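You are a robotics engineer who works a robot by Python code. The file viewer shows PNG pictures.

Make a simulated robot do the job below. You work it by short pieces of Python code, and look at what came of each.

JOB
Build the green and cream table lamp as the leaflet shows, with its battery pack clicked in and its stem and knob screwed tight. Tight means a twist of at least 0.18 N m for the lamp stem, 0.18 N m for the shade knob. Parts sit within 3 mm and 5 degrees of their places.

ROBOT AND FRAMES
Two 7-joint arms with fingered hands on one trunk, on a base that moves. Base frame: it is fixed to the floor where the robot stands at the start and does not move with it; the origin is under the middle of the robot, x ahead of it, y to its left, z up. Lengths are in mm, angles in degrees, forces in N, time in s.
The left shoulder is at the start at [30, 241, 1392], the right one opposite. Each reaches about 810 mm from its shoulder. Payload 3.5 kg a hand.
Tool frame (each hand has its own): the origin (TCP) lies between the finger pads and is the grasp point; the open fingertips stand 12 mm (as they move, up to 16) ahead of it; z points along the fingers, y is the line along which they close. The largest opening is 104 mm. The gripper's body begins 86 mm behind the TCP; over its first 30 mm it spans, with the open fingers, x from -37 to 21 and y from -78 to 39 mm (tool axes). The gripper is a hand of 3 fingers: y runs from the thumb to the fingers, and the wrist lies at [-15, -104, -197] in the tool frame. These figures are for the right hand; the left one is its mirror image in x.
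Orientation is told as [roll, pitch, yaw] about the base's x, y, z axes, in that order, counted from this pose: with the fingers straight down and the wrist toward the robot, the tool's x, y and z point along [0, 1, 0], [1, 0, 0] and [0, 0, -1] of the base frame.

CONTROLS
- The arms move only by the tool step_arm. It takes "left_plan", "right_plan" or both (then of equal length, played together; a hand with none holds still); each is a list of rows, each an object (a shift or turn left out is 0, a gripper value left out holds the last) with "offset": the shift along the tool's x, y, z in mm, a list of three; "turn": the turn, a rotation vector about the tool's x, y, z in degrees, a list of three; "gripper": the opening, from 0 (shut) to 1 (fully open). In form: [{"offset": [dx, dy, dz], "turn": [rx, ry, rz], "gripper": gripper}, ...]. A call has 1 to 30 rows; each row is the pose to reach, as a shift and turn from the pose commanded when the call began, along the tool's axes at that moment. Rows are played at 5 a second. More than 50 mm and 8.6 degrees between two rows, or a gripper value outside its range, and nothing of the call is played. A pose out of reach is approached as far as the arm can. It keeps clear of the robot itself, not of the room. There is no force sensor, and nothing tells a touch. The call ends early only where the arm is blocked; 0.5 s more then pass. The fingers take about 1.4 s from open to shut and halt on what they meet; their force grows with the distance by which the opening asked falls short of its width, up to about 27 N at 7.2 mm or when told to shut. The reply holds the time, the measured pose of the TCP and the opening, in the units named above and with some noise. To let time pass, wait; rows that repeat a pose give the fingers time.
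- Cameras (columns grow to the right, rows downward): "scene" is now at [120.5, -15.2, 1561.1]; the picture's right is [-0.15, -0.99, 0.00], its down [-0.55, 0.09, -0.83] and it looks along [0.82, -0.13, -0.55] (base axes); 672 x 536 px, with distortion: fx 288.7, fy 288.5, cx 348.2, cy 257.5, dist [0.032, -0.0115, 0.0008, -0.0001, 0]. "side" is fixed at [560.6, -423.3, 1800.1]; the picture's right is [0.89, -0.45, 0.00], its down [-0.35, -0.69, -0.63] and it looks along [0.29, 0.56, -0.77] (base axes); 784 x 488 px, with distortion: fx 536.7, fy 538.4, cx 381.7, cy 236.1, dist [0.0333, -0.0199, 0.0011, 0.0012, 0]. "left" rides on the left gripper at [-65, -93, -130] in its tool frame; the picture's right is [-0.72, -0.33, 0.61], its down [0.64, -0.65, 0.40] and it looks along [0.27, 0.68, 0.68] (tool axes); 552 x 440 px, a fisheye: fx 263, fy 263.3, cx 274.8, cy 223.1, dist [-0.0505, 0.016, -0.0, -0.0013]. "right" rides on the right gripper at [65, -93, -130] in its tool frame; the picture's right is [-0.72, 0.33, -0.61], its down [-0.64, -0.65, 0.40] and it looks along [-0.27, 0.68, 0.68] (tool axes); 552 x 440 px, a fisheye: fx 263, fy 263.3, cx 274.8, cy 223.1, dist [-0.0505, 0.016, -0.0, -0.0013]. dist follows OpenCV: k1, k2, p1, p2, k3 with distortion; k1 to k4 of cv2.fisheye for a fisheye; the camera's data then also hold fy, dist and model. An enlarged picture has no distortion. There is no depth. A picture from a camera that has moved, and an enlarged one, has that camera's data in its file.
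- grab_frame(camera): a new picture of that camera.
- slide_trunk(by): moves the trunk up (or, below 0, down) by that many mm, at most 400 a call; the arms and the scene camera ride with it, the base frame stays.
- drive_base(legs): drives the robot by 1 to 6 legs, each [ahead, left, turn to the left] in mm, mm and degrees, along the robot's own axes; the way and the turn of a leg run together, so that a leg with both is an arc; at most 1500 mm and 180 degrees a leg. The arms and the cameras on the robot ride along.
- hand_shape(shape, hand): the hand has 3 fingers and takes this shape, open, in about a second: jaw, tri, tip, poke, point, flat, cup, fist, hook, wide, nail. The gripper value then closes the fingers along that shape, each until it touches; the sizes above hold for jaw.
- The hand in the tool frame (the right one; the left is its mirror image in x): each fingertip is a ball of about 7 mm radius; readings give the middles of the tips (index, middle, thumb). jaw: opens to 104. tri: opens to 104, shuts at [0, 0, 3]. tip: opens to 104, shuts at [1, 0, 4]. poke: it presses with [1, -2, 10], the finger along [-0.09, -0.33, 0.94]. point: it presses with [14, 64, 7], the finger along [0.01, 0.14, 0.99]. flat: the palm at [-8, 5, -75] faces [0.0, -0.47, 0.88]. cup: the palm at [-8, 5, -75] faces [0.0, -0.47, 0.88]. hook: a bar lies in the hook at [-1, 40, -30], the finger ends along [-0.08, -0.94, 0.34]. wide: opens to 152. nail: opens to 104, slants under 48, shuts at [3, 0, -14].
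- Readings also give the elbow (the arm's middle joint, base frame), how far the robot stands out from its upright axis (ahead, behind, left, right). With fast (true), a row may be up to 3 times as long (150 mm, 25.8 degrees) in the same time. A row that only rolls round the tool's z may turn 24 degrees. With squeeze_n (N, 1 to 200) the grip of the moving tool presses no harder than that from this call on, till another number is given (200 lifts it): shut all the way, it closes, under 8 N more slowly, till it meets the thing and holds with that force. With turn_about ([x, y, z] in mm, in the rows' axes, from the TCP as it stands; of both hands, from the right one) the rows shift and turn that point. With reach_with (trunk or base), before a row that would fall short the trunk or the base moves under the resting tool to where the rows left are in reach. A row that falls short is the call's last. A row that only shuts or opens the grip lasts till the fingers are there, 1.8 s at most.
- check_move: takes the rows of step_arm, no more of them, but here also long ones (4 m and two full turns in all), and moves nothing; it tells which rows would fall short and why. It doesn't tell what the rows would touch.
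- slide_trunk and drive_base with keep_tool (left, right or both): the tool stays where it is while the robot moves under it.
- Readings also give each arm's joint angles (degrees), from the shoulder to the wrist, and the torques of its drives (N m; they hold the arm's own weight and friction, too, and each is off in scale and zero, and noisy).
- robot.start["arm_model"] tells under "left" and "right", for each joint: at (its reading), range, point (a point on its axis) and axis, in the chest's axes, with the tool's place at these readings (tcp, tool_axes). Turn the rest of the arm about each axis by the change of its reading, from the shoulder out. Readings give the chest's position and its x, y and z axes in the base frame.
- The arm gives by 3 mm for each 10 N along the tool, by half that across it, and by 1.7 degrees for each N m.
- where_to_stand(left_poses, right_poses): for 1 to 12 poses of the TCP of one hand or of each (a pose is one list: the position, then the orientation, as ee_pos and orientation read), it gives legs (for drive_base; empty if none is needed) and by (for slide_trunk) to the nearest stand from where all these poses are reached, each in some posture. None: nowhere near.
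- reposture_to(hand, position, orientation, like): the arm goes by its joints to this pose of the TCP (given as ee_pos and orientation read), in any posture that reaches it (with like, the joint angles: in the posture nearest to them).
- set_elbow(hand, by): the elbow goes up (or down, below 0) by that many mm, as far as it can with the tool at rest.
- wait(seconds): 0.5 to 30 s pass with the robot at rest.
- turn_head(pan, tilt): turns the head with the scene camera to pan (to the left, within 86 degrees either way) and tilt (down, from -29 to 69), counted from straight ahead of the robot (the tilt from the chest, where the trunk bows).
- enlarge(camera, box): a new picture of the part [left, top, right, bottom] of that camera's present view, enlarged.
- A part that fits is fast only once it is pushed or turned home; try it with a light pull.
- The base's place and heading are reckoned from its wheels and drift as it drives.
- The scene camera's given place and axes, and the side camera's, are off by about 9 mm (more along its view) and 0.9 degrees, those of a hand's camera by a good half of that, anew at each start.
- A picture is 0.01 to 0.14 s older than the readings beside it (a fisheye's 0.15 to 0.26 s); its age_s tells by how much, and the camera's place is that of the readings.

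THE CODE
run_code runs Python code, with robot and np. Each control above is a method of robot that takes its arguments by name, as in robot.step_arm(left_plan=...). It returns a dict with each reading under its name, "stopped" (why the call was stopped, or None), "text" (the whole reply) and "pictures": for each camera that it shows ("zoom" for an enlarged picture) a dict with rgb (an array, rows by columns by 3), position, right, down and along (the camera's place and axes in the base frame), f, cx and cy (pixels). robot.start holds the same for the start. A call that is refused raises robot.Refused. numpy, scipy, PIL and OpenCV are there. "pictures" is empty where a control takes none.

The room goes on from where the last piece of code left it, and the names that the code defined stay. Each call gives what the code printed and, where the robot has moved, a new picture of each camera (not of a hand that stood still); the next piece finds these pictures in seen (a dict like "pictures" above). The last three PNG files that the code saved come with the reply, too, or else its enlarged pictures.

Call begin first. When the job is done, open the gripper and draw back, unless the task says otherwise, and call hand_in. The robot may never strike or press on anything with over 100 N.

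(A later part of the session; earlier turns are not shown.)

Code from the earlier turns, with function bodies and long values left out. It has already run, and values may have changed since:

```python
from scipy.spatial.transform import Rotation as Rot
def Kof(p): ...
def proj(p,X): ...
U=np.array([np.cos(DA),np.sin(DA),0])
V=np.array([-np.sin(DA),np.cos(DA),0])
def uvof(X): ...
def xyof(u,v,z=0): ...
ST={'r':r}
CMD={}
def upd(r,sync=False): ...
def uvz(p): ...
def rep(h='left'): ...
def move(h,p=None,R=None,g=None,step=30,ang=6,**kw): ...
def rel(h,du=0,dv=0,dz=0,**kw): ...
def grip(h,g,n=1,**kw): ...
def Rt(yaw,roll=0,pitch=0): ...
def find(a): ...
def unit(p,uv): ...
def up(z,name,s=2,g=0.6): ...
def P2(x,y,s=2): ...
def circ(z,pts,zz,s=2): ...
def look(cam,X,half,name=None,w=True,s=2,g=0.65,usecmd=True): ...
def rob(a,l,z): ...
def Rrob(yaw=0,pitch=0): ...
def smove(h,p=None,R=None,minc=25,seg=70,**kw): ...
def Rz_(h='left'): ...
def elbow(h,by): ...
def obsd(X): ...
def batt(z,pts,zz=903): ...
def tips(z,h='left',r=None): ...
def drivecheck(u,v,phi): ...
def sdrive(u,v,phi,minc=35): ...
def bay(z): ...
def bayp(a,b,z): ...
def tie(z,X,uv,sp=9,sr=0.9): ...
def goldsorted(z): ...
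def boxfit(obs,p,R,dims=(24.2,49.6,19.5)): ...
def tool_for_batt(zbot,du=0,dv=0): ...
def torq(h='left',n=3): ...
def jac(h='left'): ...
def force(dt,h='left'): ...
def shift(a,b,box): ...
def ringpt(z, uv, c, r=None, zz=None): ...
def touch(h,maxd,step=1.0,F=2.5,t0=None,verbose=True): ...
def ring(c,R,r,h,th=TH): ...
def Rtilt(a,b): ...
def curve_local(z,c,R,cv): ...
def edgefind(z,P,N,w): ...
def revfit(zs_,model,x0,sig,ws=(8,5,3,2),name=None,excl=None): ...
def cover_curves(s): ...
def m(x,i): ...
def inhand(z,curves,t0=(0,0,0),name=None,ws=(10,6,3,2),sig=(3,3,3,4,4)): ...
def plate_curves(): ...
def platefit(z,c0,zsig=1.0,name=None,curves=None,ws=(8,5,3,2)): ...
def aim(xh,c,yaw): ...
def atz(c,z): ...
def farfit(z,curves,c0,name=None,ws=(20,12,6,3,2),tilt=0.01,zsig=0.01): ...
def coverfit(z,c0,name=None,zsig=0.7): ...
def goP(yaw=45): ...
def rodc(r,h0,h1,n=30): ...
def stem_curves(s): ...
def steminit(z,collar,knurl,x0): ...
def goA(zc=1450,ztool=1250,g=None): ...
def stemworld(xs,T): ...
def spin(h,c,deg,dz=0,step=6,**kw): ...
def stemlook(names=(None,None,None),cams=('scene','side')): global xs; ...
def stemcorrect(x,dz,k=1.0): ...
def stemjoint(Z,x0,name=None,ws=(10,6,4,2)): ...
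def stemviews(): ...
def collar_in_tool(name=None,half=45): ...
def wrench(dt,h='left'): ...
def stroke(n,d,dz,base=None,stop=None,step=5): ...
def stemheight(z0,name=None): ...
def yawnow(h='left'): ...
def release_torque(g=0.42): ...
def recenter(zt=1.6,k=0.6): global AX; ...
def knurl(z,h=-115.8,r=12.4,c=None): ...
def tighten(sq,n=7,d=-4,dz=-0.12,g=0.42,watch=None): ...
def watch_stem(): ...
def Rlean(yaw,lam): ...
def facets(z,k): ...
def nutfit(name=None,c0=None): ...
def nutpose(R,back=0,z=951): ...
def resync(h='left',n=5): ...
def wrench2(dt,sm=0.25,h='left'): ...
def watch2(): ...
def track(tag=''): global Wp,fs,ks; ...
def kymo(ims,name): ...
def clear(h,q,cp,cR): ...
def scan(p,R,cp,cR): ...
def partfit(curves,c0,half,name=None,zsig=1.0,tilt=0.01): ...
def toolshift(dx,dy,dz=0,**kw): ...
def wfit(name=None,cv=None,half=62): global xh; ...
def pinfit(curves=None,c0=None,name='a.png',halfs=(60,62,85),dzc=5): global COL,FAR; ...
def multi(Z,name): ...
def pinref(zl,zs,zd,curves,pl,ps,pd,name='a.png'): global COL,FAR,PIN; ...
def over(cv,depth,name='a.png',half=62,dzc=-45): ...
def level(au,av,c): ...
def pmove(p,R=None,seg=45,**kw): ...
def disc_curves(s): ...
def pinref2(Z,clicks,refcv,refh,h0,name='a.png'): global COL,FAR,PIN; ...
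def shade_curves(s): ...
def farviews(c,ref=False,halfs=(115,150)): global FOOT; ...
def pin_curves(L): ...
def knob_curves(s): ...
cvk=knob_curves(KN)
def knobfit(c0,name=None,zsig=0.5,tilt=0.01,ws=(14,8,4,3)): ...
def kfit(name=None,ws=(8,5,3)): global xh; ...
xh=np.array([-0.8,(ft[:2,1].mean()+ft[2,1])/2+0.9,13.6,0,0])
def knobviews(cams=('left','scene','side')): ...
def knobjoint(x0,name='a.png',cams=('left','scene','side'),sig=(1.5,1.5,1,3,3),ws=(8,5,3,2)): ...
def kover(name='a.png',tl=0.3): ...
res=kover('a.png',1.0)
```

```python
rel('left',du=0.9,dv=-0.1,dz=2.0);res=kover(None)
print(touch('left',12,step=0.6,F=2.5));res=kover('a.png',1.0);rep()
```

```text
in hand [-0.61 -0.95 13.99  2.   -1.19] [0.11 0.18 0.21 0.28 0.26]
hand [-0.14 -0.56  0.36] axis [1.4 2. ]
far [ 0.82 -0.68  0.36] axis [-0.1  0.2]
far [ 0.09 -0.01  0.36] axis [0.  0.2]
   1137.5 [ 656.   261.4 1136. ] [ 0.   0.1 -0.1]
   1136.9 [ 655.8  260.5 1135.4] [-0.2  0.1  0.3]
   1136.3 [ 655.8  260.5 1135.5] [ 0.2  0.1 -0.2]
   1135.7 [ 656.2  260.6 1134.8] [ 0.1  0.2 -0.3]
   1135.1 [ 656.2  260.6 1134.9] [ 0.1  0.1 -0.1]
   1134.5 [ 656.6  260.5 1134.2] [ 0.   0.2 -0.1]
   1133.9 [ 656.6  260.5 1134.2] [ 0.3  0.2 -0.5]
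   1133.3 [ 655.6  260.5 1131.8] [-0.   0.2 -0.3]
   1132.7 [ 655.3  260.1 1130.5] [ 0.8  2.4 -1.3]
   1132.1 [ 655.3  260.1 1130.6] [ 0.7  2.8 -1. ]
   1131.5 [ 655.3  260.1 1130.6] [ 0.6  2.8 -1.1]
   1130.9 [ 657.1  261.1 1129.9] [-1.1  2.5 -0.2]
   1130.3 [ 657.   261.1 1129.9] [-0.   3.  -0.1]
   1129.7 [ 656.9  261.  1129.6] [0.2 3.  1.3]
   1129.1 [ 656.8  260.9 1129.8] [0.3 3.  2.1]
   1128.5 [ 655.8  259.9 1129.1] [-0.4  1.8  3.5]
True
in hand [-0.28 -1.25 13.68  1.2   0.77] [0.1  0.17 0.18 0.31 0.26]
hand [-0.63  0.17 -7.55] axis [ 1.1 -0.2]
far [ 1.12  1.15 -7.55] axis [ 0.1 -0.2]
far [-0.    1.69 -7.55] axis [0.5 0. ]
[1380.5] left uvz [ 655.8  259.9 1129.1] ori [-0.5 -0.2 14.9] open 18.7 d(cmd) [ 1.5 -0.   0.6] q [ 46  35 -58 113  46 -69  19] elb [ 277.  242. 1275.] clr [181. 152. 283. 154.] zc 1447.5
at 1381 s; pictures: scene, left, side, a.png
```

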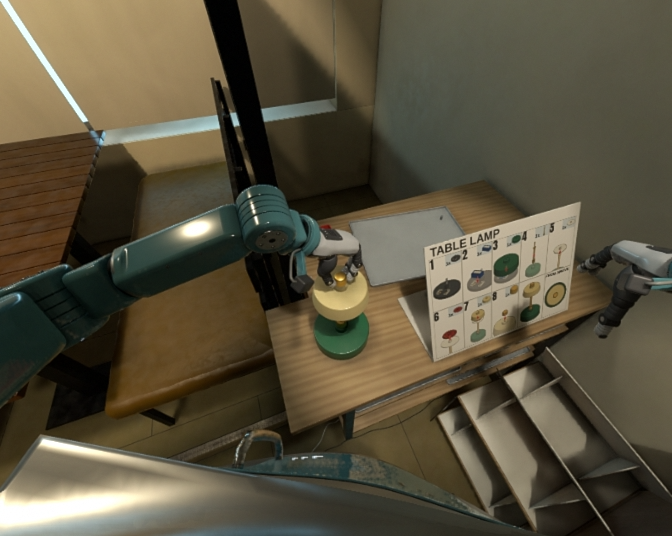

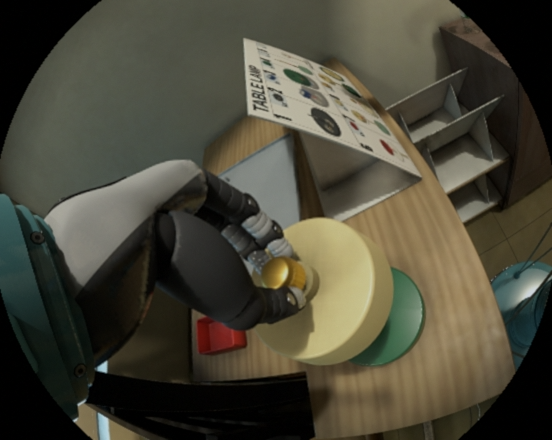

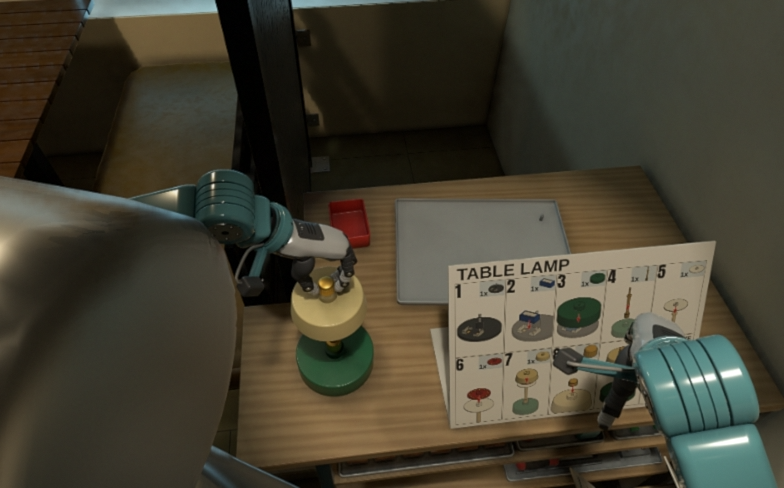

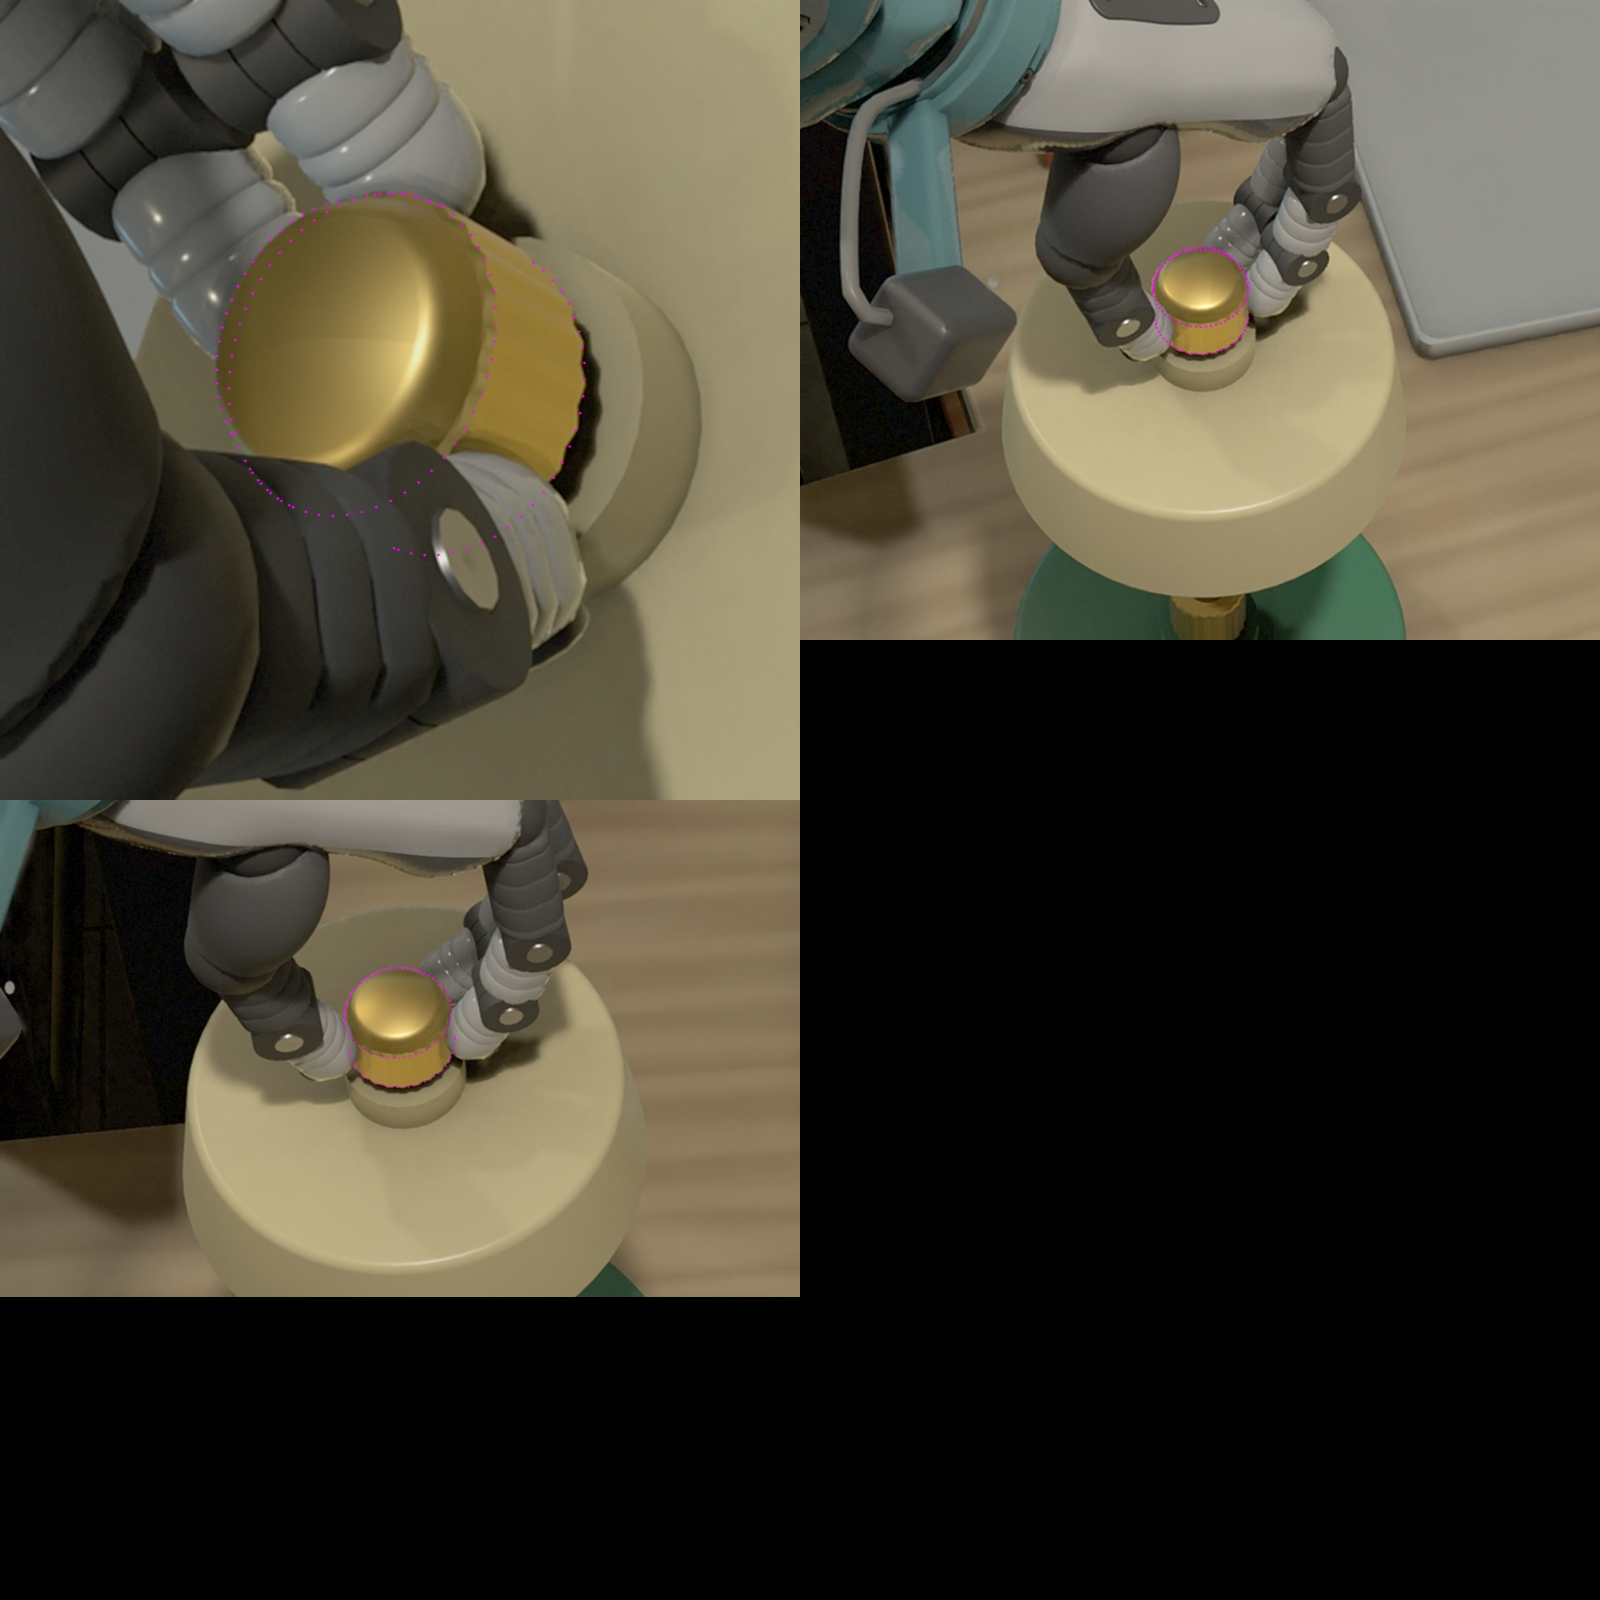

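```python
rel('left',dv=0.4)
AX=atz(CMD['left'][0]+CMD['left'][1]@[0.5,-1.0,0],0)
print(spin('left',AX,-45,dry=True))
t0=torq(n=1)
spin('left',AX,-45,dz=-0.3,step=4);rep()
rel('left',dz=0.6);grip('left',0.42,1)
def knobheight(g0,name=None):
    out=[];M=[]
    for z_ in knobviews(('scene','side')):
        az=uvof(PIN-z_['position']);az/=np.linalg.norm(az);T=xyof(az[1],-az[0]);z0=PIN[2]-12.5
        x,sd=revfit([z_],lambda x,i:(atz(PIN,z0+x[0])+x[1]*T,np.eye(3),cvk[:1]),[g0,0],[2,1],(6,4,2));out+=[x[0],x[1]];M.append((z_,atz(PIN,z0+x[0])+x[1]*T,np.eye(3),cvk[:1]))
    if name: multi(M,name)
    print('gap scene %.2f (%.1f) side %.2f (%.1f)'%tuple(out));return (out[0]+out[2])/2
gap=knobheight(6,'a.png')
KC=atz(PIN,PIN[2]-12.5+gap-0.7);c,t=knobfit(KC,'b.png',zsig=0.7,tilt=2);rep()
```

```text
(array([104., 152., 283., 154.,  -0.]), array([ 55.,  33., -62.,  94.,  85., -68., -41.]))
[1384.1] left uvz [ 656.2  260.9 1129.6] ori [ -0.3  -0.7 -30.1] open 19.3 d(cmd) [2.4 1.3 1.4] q [ 54  32 -61  94  84 -69 -42] elb [ 299.  258. 1300.] clr [104. 150. 283. 153.] zc 1447.4  ["left joints allow a turn about the tool's z of: [140.0, -120.0]"]
gap scene 6.76 (0.5) side 7.42 (0.0)
knob [ 654.65  260.17 1116.22] tilt [2.69 2.91] unbiased in tool [ 1.32 -1.1  12.25]
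[1386.8] left uvz [ 656.5  259.3 1128.5] ori [ -0.3  -0.6 -30.1] open 42.4 d(cmd) [ 2.7 -0.3 -0.3] q [ 54  32 -61  94  84 -69 -42] elb [ 299.  259. 1302.] clr [104. 150. 282. 152.] zc 1447.4
at 1387 s; pictures: scene, left, side, a.png, b.png
```

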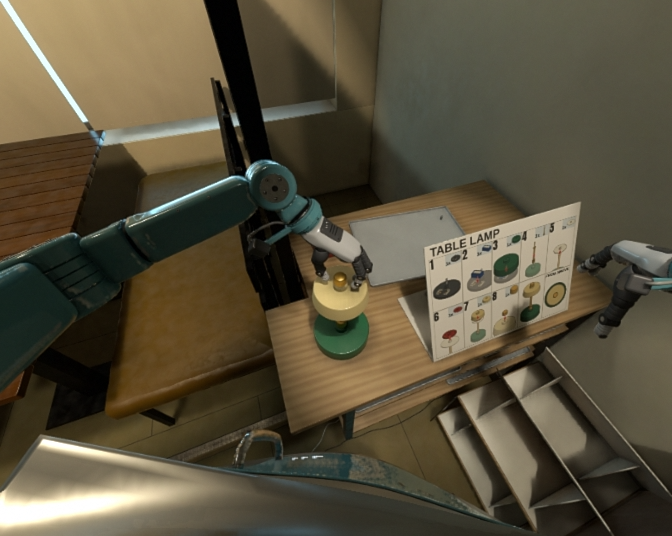

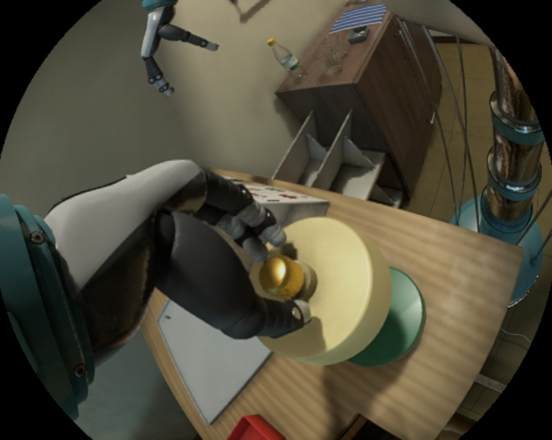

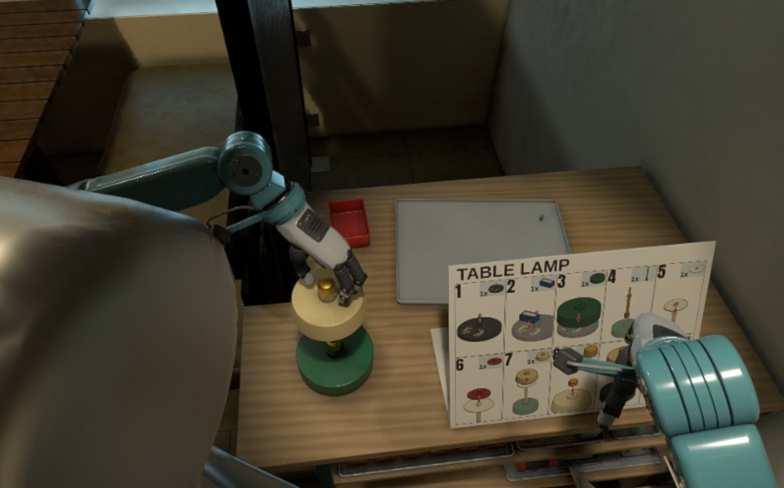

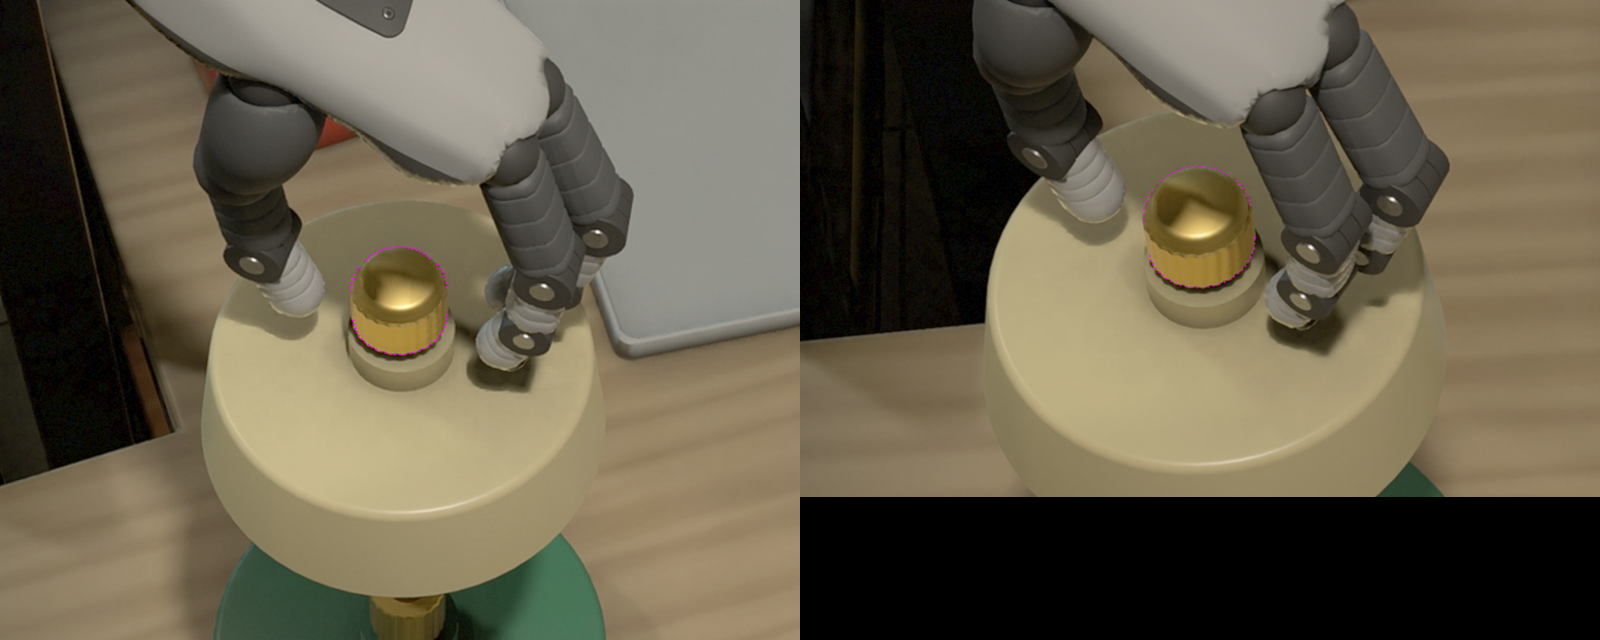

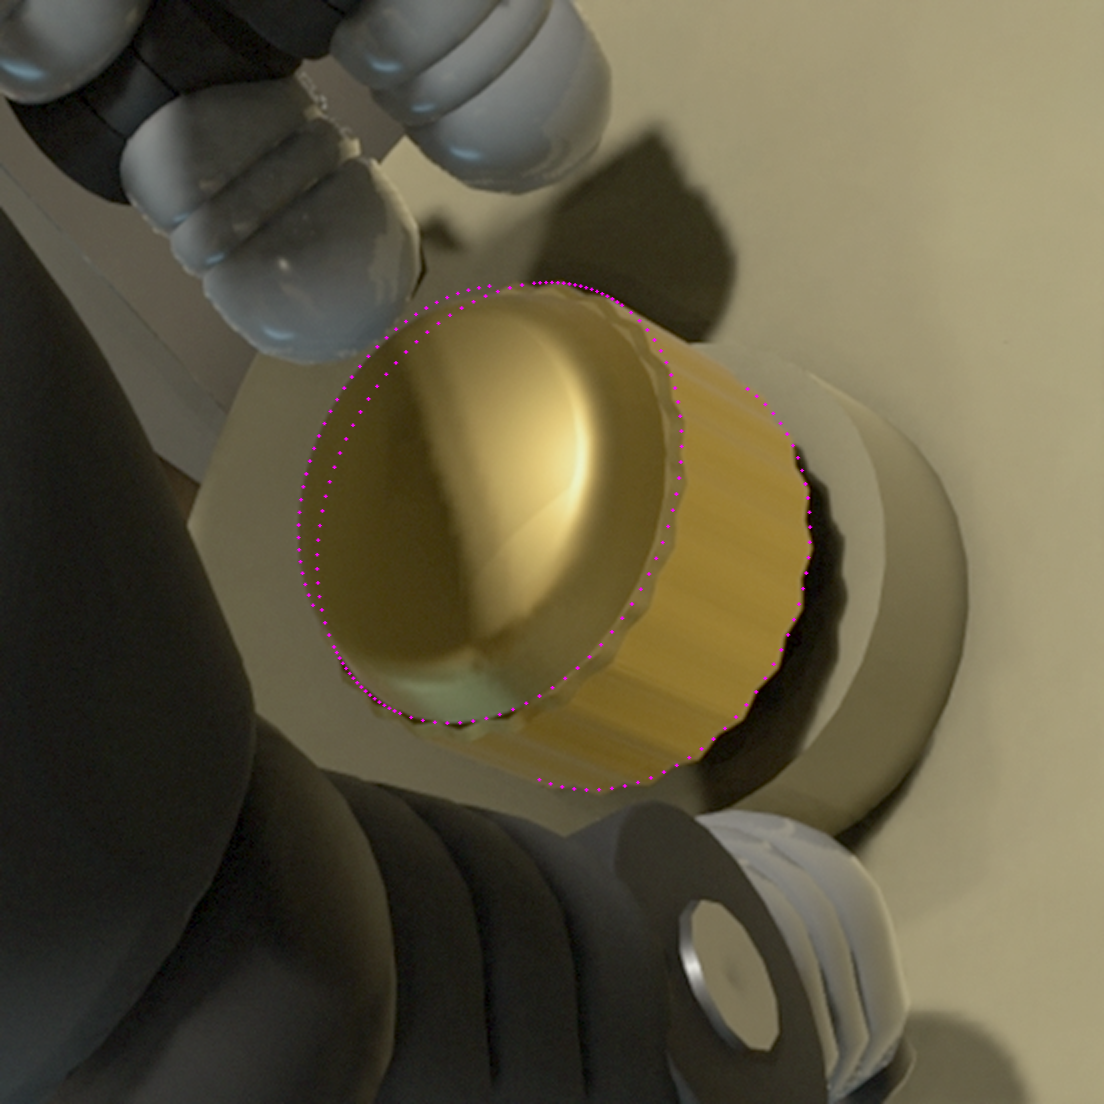

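```python
AX=atz(CMD['left'][0]+CMD['left'][1]@[1.1,-1.2,0],0)
move('left',atz(AX,CMD['left'][0][2]+0.8),Rt(-30))
def kcenter(k=0.6,zt=13.3):
    global AX,KC
    c,t=knobfit(atz(KC,PIN[2]-12.5+gap-0.7),None,zsig=0.5,ws=(10,6,3));KC=c
    d=CMD['left'][1]@[t[0],t[1]-0.3,0]*k;AX=AX+atz(d,0);move('left',atz(AX,CMD['left'][0][2]-k*(t[2]-zt)));return t
kcenter()
elbow('left',-50)
print(spin('left',AX,118,dry=True));spin('left',AX,118,step=8);rep()
kcenter();kcenter(0.4)
for k in range(2):
    grip('left',0.0,2,squeeze_n=9);o=ST['r']['left_opening']
    spin('left',AX,-118,dz=-0.55,step=6);o2=ST['r']['left_opening'];rep()
    grip('left',0.42,1);upd(robot.wait(seconds=0.5));print(o,o2);gap=knobheight(gap-0.3,'a.png' if k else None)
    kcenter(0.3)
    spin('left',AX,118,step=8);kcenter(0.3)
rep()
```

```text
knob [ 654.49  260.7  1116.26] tilt [ 0. -0.] unbiased in tool [ 0.3   0.3  13.13]
[1389.0] left uvz [ 654.9  261.1 1129.1] ori [ -0.4  -0.3 -29.9] open 42.4 d(cmd) [ 1.5 -0.2 -0.6] q [ 43  25 -43  93  73 -82 -44] elb [ 321.  230. 1253.] clr [103. 150. 282. 150.] zc 1447.3  
(array([112., 142., 263., 130.,  -0.]), array([  30.,    4.,  -46.,  109.,  -13., -115.,   66.]))
[1392.5] left uvz [ 654.5  261.7 1129.8] ori [-0.2  0.1 88.1] open 42.4 d(cmd) [1.  0.4 0.1] q [  30    4  -47  109  -13 -114   66] elb [ 390.  138. 1193.] clr [202. 141. 263. 129.] zc 1447.7  ["left joints allow a turn about the tool's z of: [260.0, 0.0]"]
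knob [ 655.06  260.65 1116.12] tilt [-0.  0.] unbiased in tool [ 0.33 -0.86 13.44]
knob [ 655.21  260.27 1116.06] tilt [0. 0.] unbiased in tool [ 0.15 -0.91 13.4 ]
[1400.6] left uvz [ 655.1  260.1 1128.9] ori [ -0.   -0.3 -29.9] open 19.6 d(cmd) [ 2.  -0.  -0.2] q [ 45  27 -46  94  75 -80 -43] elb [ 314.  235. 1262.] clr [105. 150. 282. 151.] zc 1447.6  ["left joints allow a turn about the tool's z of: [140.0, -120.0]"]
19.5 19.6
gap scene 6.21 (0.5) side 6.97 (0.0)
knob [ 655.45  259.92 1116.14] tilt [0. 0.] unbiased in tool [ 1.49  0.73 12.58]
knob [ 655.15  260.66 1115.79] tilt [-0. -0.] unbiased in tool [ 0.81  0.5  13.41]
[1414.3] left uvz [ 656.7  260.9 1128.7] ori [  0.2  -0.1 -30. ] open 16.9 d(cmd) [ 3.5  0.3 -0. ] q [ 46  27 -48  94  76 -79 -43] elb [ 313.  240. 1266.] clr [104. 150. 282. 152.] zc 1447.7  ["left joints allow a turn about the tool's z of: [140.0, -120.0]"]
17.4 16.9
gap scene 5.84 (0.6) side 6.61 (0.0)
knob [ 656.4   259.95 1115.29] tilt [ 0. -0.] unbiased in tool [-0.28  0.19 13.17]
knob [ 656.94  260.87 1115.42] tilt [ 0. -0.] unbiased in tool [ 0.42 -0.01 13.4 ]
[1422.1] left uvz [ 656.   260.7 1128.5] ori [-0.2  0.2 87.6] open 40.8 d(cmd) [ 3.   0.3 -0.2] q [  31    6  -49  109  -10 -115   69] elb [ 386.  148. 1198.] clr [203. 141. 268. 129.] zc 1447.6  ["left joints allow a turn about the tool's z of: [260.0, 0.0]"]
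at 1422 s; pictures: scene, left, side, a.png
```

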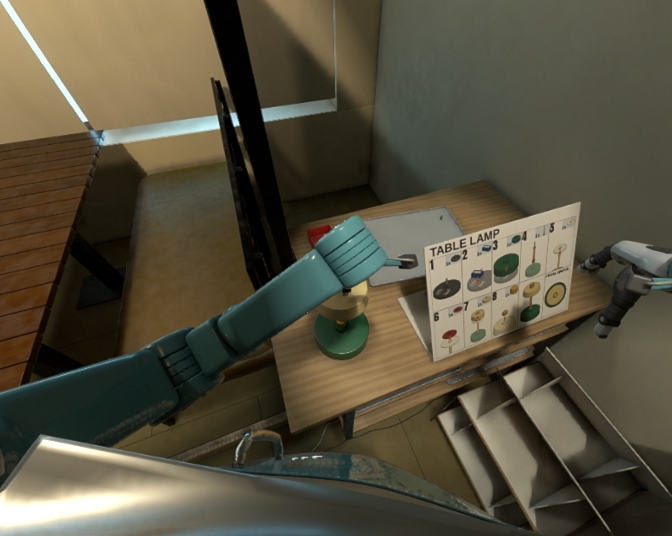

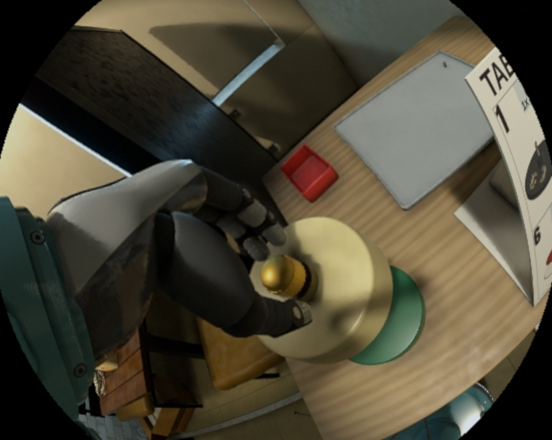

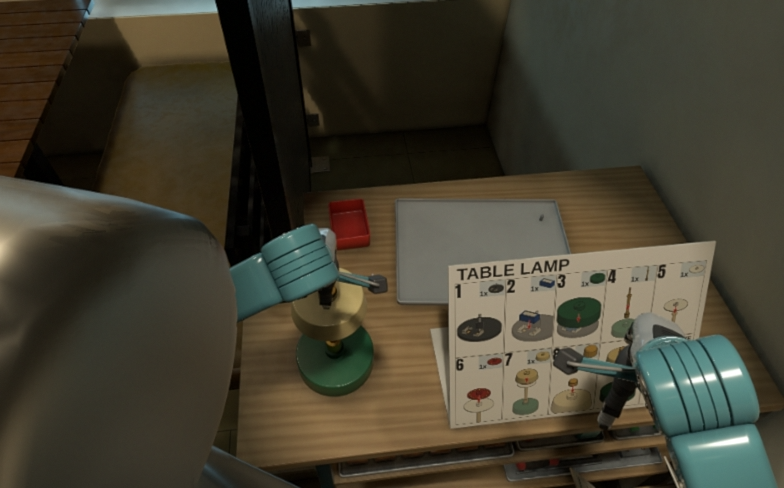

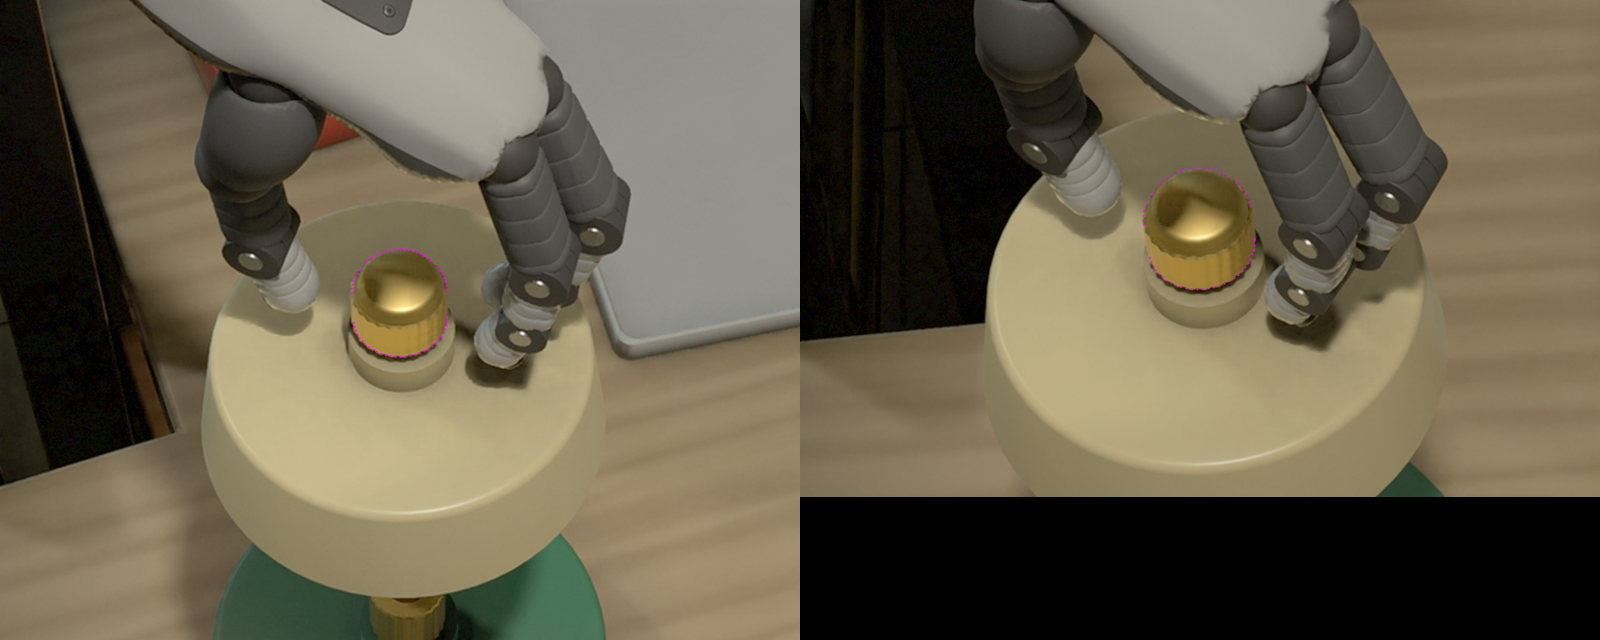

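```python
move('left',R=Rt(84))
def kstroke(sq=9,a=114,name=None):
    global gap
    grip('left',0.0,2,squeeze_n=sq);o=ST['r']['left_opening']
    spin('left',AX,-a,dz=-0.45,step=6);o2=ST['r']['left_opening']
    grip('left',0.42,1);upd(robot.wait(seconds=0.5));g0=gap;gap=knobheight(gap-0.3,name)
    kcenter(0.3)
    if ST['r']['left_elbow'][2]>1290: elbow('left',-25)
    spin('left',AX,a,step=8);kcenter(0.3);print('   step',round(g0-gap,2),o,o2,'q',np.round(ST['r']['left_joint angles']));return g0-gap
for k in range(7):
    if kstroke(name='a.png' if k==6 else None)<0.15: break
rep()
```

```text
gap scene 5.56 (0.5) side 4.57 (0.2)
knob [ 656.72  259.76 1114.81] tilt [-0. -0.] unbiased in tool [ 0.48  1.72 12.69]
knob [ 654.86  260.64 1114.87] tilt [0. 0.] unbiased in tool [ 0.89  0.84 12.97]
   step 1.16 17.7 19.1 q [  32.    8.  -50.  110.   -7. -113.   67.]
gap scene 5.07 (0.6) side 4.10 (0.0)
knob [ 654.53  260.16 1114.39] tilt [ 0. -0.] unbiased in tool [ 0.82  0.7  13.06]
knob [ 655.16  260.3  1114.32] tilt [-0.  0.] unbiased in tool [ 0.04 -0.4  13.12]
   step 0.48 20.1 20.2 q [  33.    9.  -51.  110.   -5. -113.   69.]
gap scene 3.96 (1.0) side 3.91 (-0.1)
knob [ 656.3   260.9  1113.45] tilt [ 0. -0.] unbiased in tool [ 0.94  0.67 13.39]
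knob [ 654.72  260.71 1114.  ] tilt [0. 0.] unbiased in tool [ 0.73 -0.12 13.27]
   step 0.65 19.7 19.2 q [  34.   10.  -52.  110.   -4. -113.   70.]
gap scene 3.53 (1.0) side 3.65 (-0.1)
knob [ 654.5   260.01 1113.35] tilt [ 0. -0.] unbiased in tool [ 0.87  0.06 13.13]
knob [ 655.07  261.2  1113.57] tilt [0. 0.] unbiased in tool [ 0.42  0.04 13.04]
   step 0.35 21.3 21.0 q [  35.   11.  -54.  110.   -2. -113.   72.]
gap scene 2.95 (0.9) side 3.37 (-0.0)
knob [ 655.27  259.79 1113.17] tilt [ 0. -0.] unbiased in tool [ 0.39  1.54 13.45]
knob [ 654.95  261.1  1113.28] tilt [0. 0.] unbiased in tool [ 1.07  0.52 13.56]
   step 0.43 18.3 19.2 q [  35.   11.  -54.  110.   -2. -113.   73.]
gap scene 2.54 (0.9) side 3.06 (-0.0)
knob [ 654.46  259.65 1112.16] tilt [-0. -0.] unbiased in tool [ 0.14  1.21 13.15]
[1500.1] left uvz [ 656.   261.8 1126.2] ori [ -0.2  -0.1 -30. ] open 42.8 d(cmd) [ 2.3  1.1 -0.3] q [ 46  27 -48  93  76 -79 -44] elb [ 312.  238. 1264.] clr [103. 149. 280. 151.] zc 1448.9  
knob [ 655.    260.76 1112.47] tilt [-0.  0.] unbiased in tool [ 1.16  0.15 13.29]
   step 0.36 18.2 18.0 q [  30.    7.  -48.  110.   -9. -112.   65.]
gap scene 2.01 (0.5) side 2.97 (-0.1)
knob [ 654.43  260.4  1112.39] tilt [0. 0.] unbiased in tool [ 0.76  0.17 13.26]
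knob [ 655.41  260.71 1112.55] tilt [0. 0.] unbiased in tool [ 0.29 -0.47 13.15]
   step 0.32 17.2 17.3 q [  30.    7.  -48.  110.   -9. -112.   66.]
[1517.7] left uvz [ 655.3  262.  1125.1] ori [ 0.   0.1 83.8] open 43.7 d(cmd) [ 2.   1.4 -1. ] q [  30    7  -48  110   -9 -112   66] elb [ 379.  146. 1195.] clr [200. 140. 268. 128.] zc 1447.7  ["left joints allow a turn about the tool's z of: [250.0, -10.0]"]
at 1518 s; pictures: scene, left, side, a.png
```

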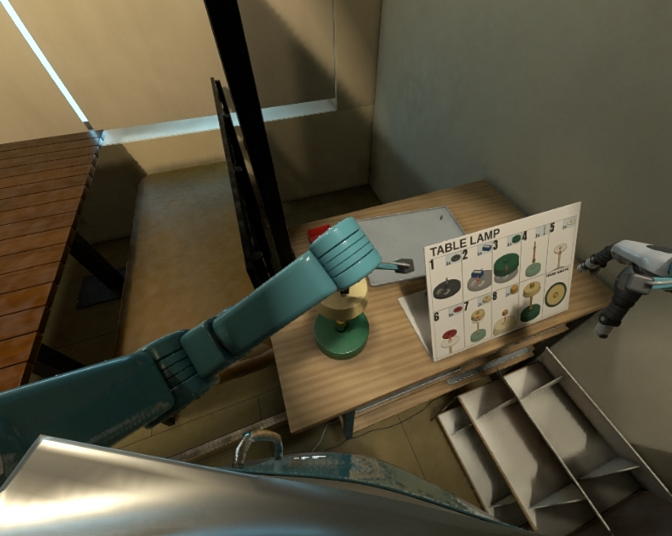

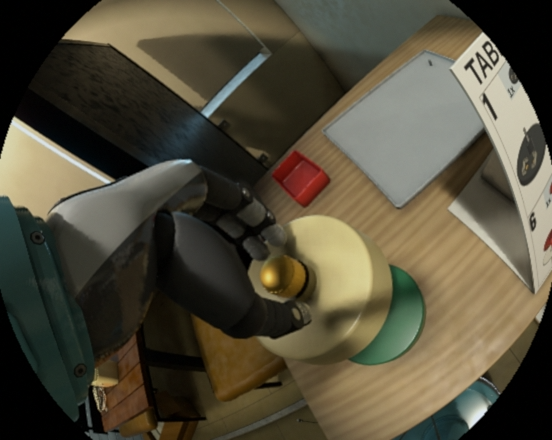

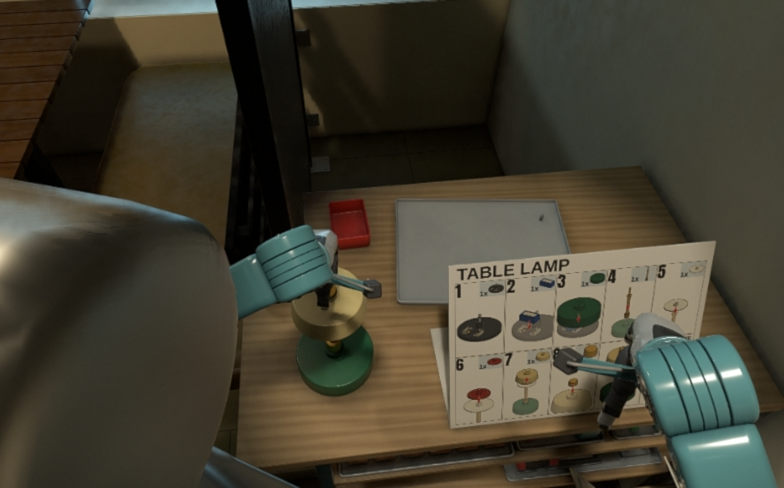

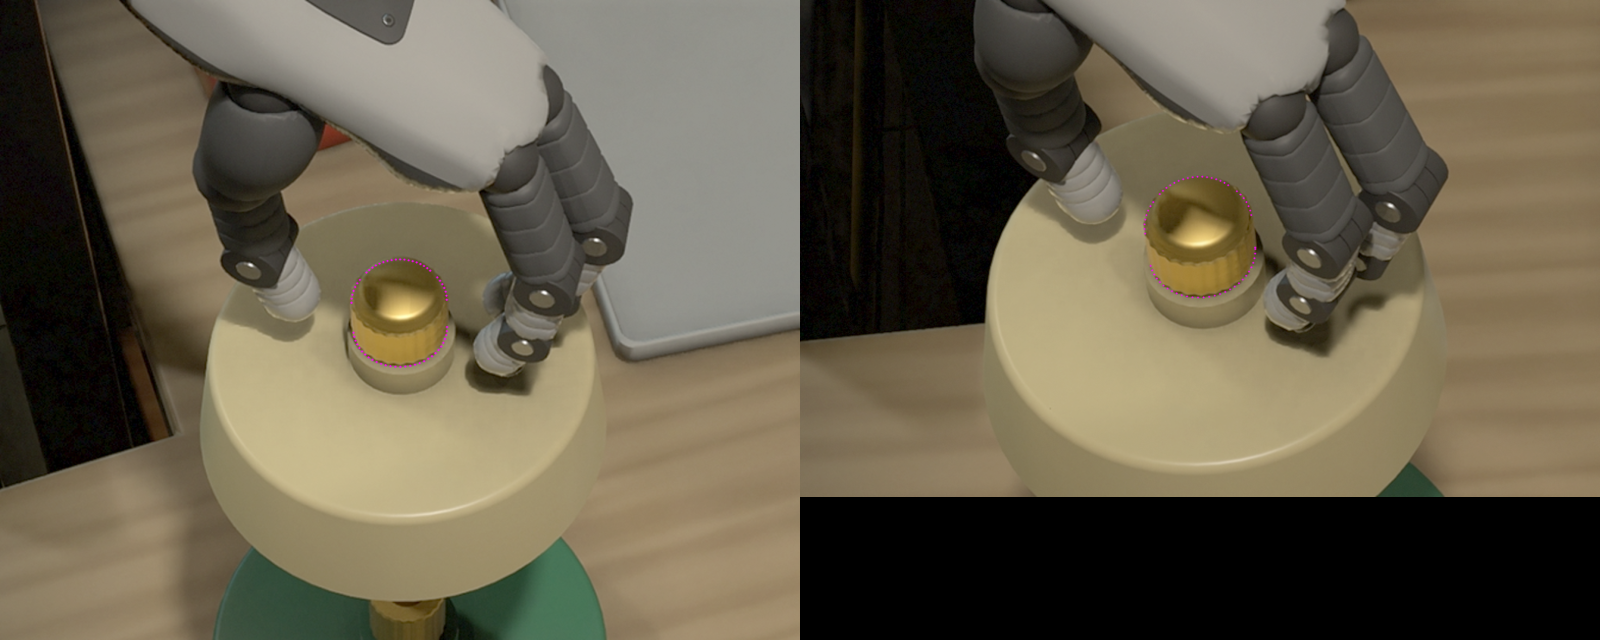

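```python
hist=[]
for k in range(7):
    s_=kstroke(name='a.png');hist.append(gap)
    if len(hist)>=2 and s_<0.12: break
rep();print(np.round(hist,2))
z=look('left',atz(KC,1114),28,'b.png')
```

```text
gap scene 1.77 (0.7) side 2.58 (-0.0)
knob [ 655.9   260.85 1111.12] tilt [-0.  0.] unbiased in tool [ 0.25 -0.15 12.74]
knob [ 656.44  260.74 1111.32] tilt [0. 0.] unbiased in tool [ 0.2  -0.57 12.8 ]
   step 0.31 20.7 19.8 q [  32.    8.  -50.  110.   -7. -112.   68.]
gap scene 0.96 (2.2) side 2.21 (-0.1)
knob [ 655.02  260.3  1111.54] tilt [-0. -0.] unbiased in tool [ 0.83  1.09 13.25]
knob [ 655.89  261.19 1111.39] tilt [-0.  0.] unbiased in tool [ 1.2   0.27 13.87]
   step 0.59 20.4 19.2 q [  32.    9.  -51.  110.   -6. -112.   69.]
gap scene 1.45 (1.6) side 2.69 (-0.0)
knob [ 655.89  260.62 1111.48] tilt [0. 0.] unbiased in tool [ 0.14  1.07 12.38]
knob [ 654.69  260.62 1111.79] tilt [ 0. -0.] unbiased in tool [ 1.    0.13 12.77]
   step -0.49 20.9 18.7 q [  33.    9.  -52.  110.   -5. -112.   70.]
[1558.1] left uvz [ 655.5  260.5 1124.3] ori [-0.3  0.  84.2] open 43.7 d(cmd) [ 2.5 -0.  -1. ] q [  33    9  -52  110   -5 -112   70] elb [ 373.  162. 1206.] clr [202. 140. 278. 130.] zc 1449.6  ["left joints allow a turn about the tool's z of: [250.0, 0.0]"]
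[2.17 1.58 2.07]
at 1559 s; pictures: scene, side, a.png, b.png
```

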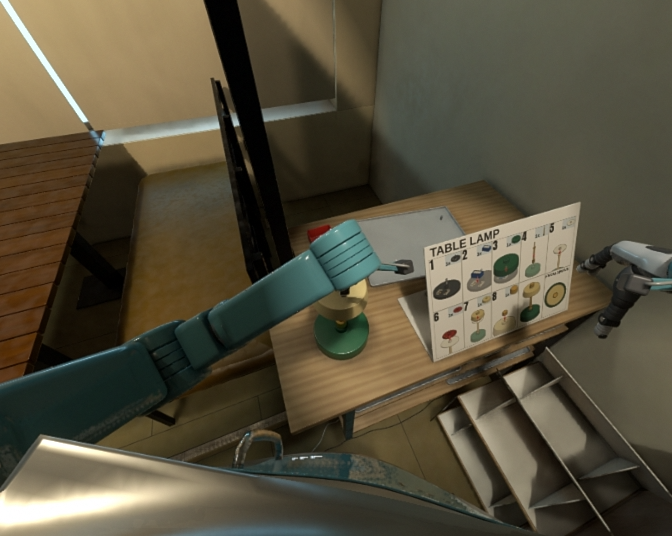

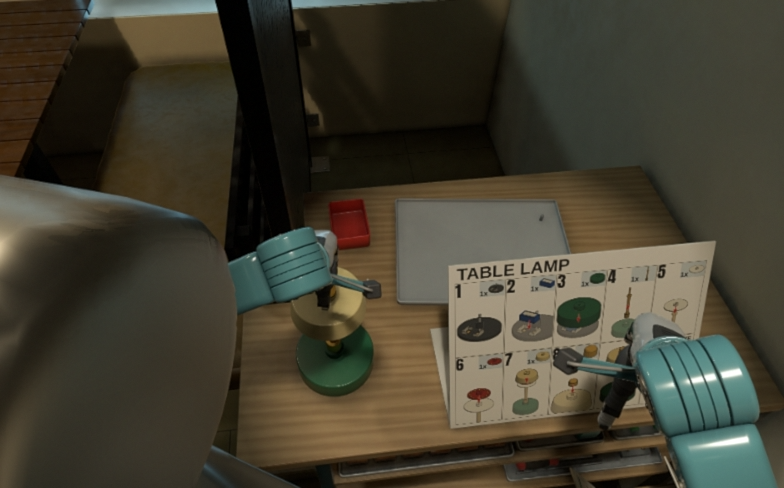

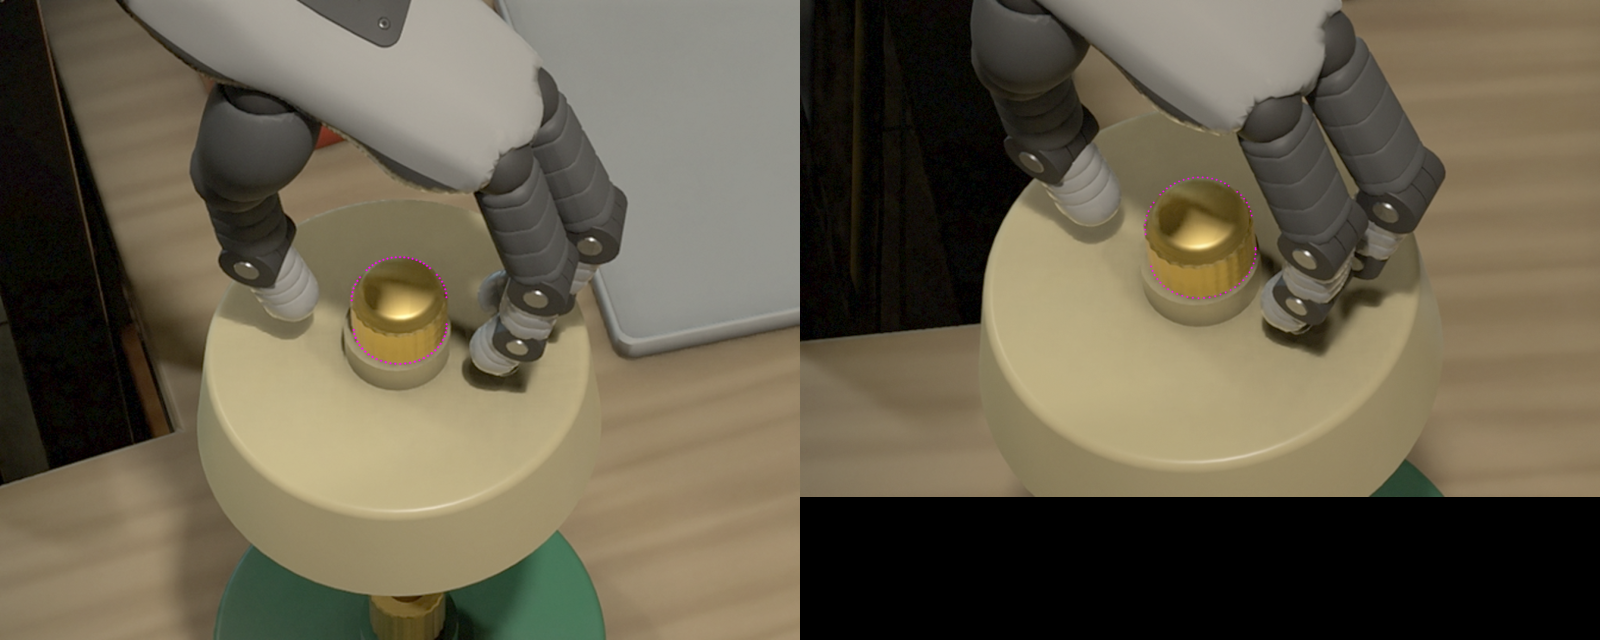

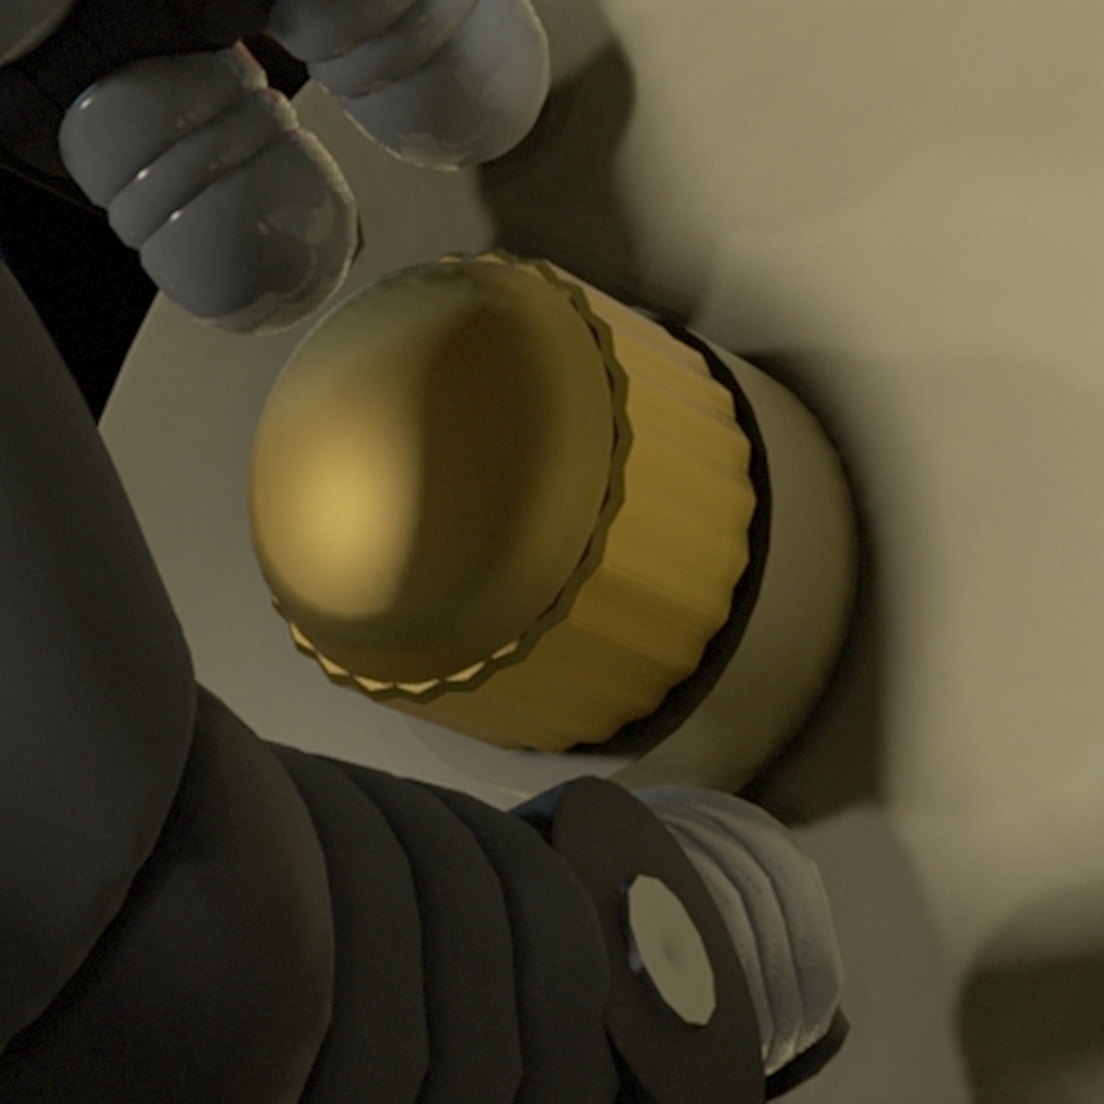

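```python
spin('left',AX,30-yawnow(),step=8);kcenter(0.5)
zk=look('side',atz(PIN,1116)+FAR['side'],30,'a.png',s=1);zn=look('side',atz(PIN,930)+FAR['side'],70,'b.png',w=False,s=1)
zh_=look('left',atz(KC,1112),28)
def m(x,i):
    c=x[:3];return c,np.eye(3),cvk
xk,sd=revfit([zh_],m,KC,[2,2,0.7],(10,6,3,2))
def m2(x,i): return xk+x[0]*U+x[1]*V-[0,0,x[2]],np.eye(3),[[(15,0)],[(15,0),(15,-10.1)]]
ex=lambda z_,P:P[:,0]<proj(z_,xk)[0]+20
y,sd=revfit([zh_],m2,[0,0,0.5],[0.4,0.4,1.5],(8,5,3,2),None,ex);print('hub vs knob',y,sd)
multi([(zh_,xk,np.eye(3),cvk),(zh_,)+m2(y,0)],'c.png')
```

```text
knob [ 655.07  260.21 1112.07] tilt [0. 0.] unbiased in tool [ 0.44  0.44 13.32]
hub vs knob [-0.7   0.49  0.82] [0.09 0.17 0.3 ]
at 1562 s; pictures: scene, left, side, a.png, b.png, c.png
```

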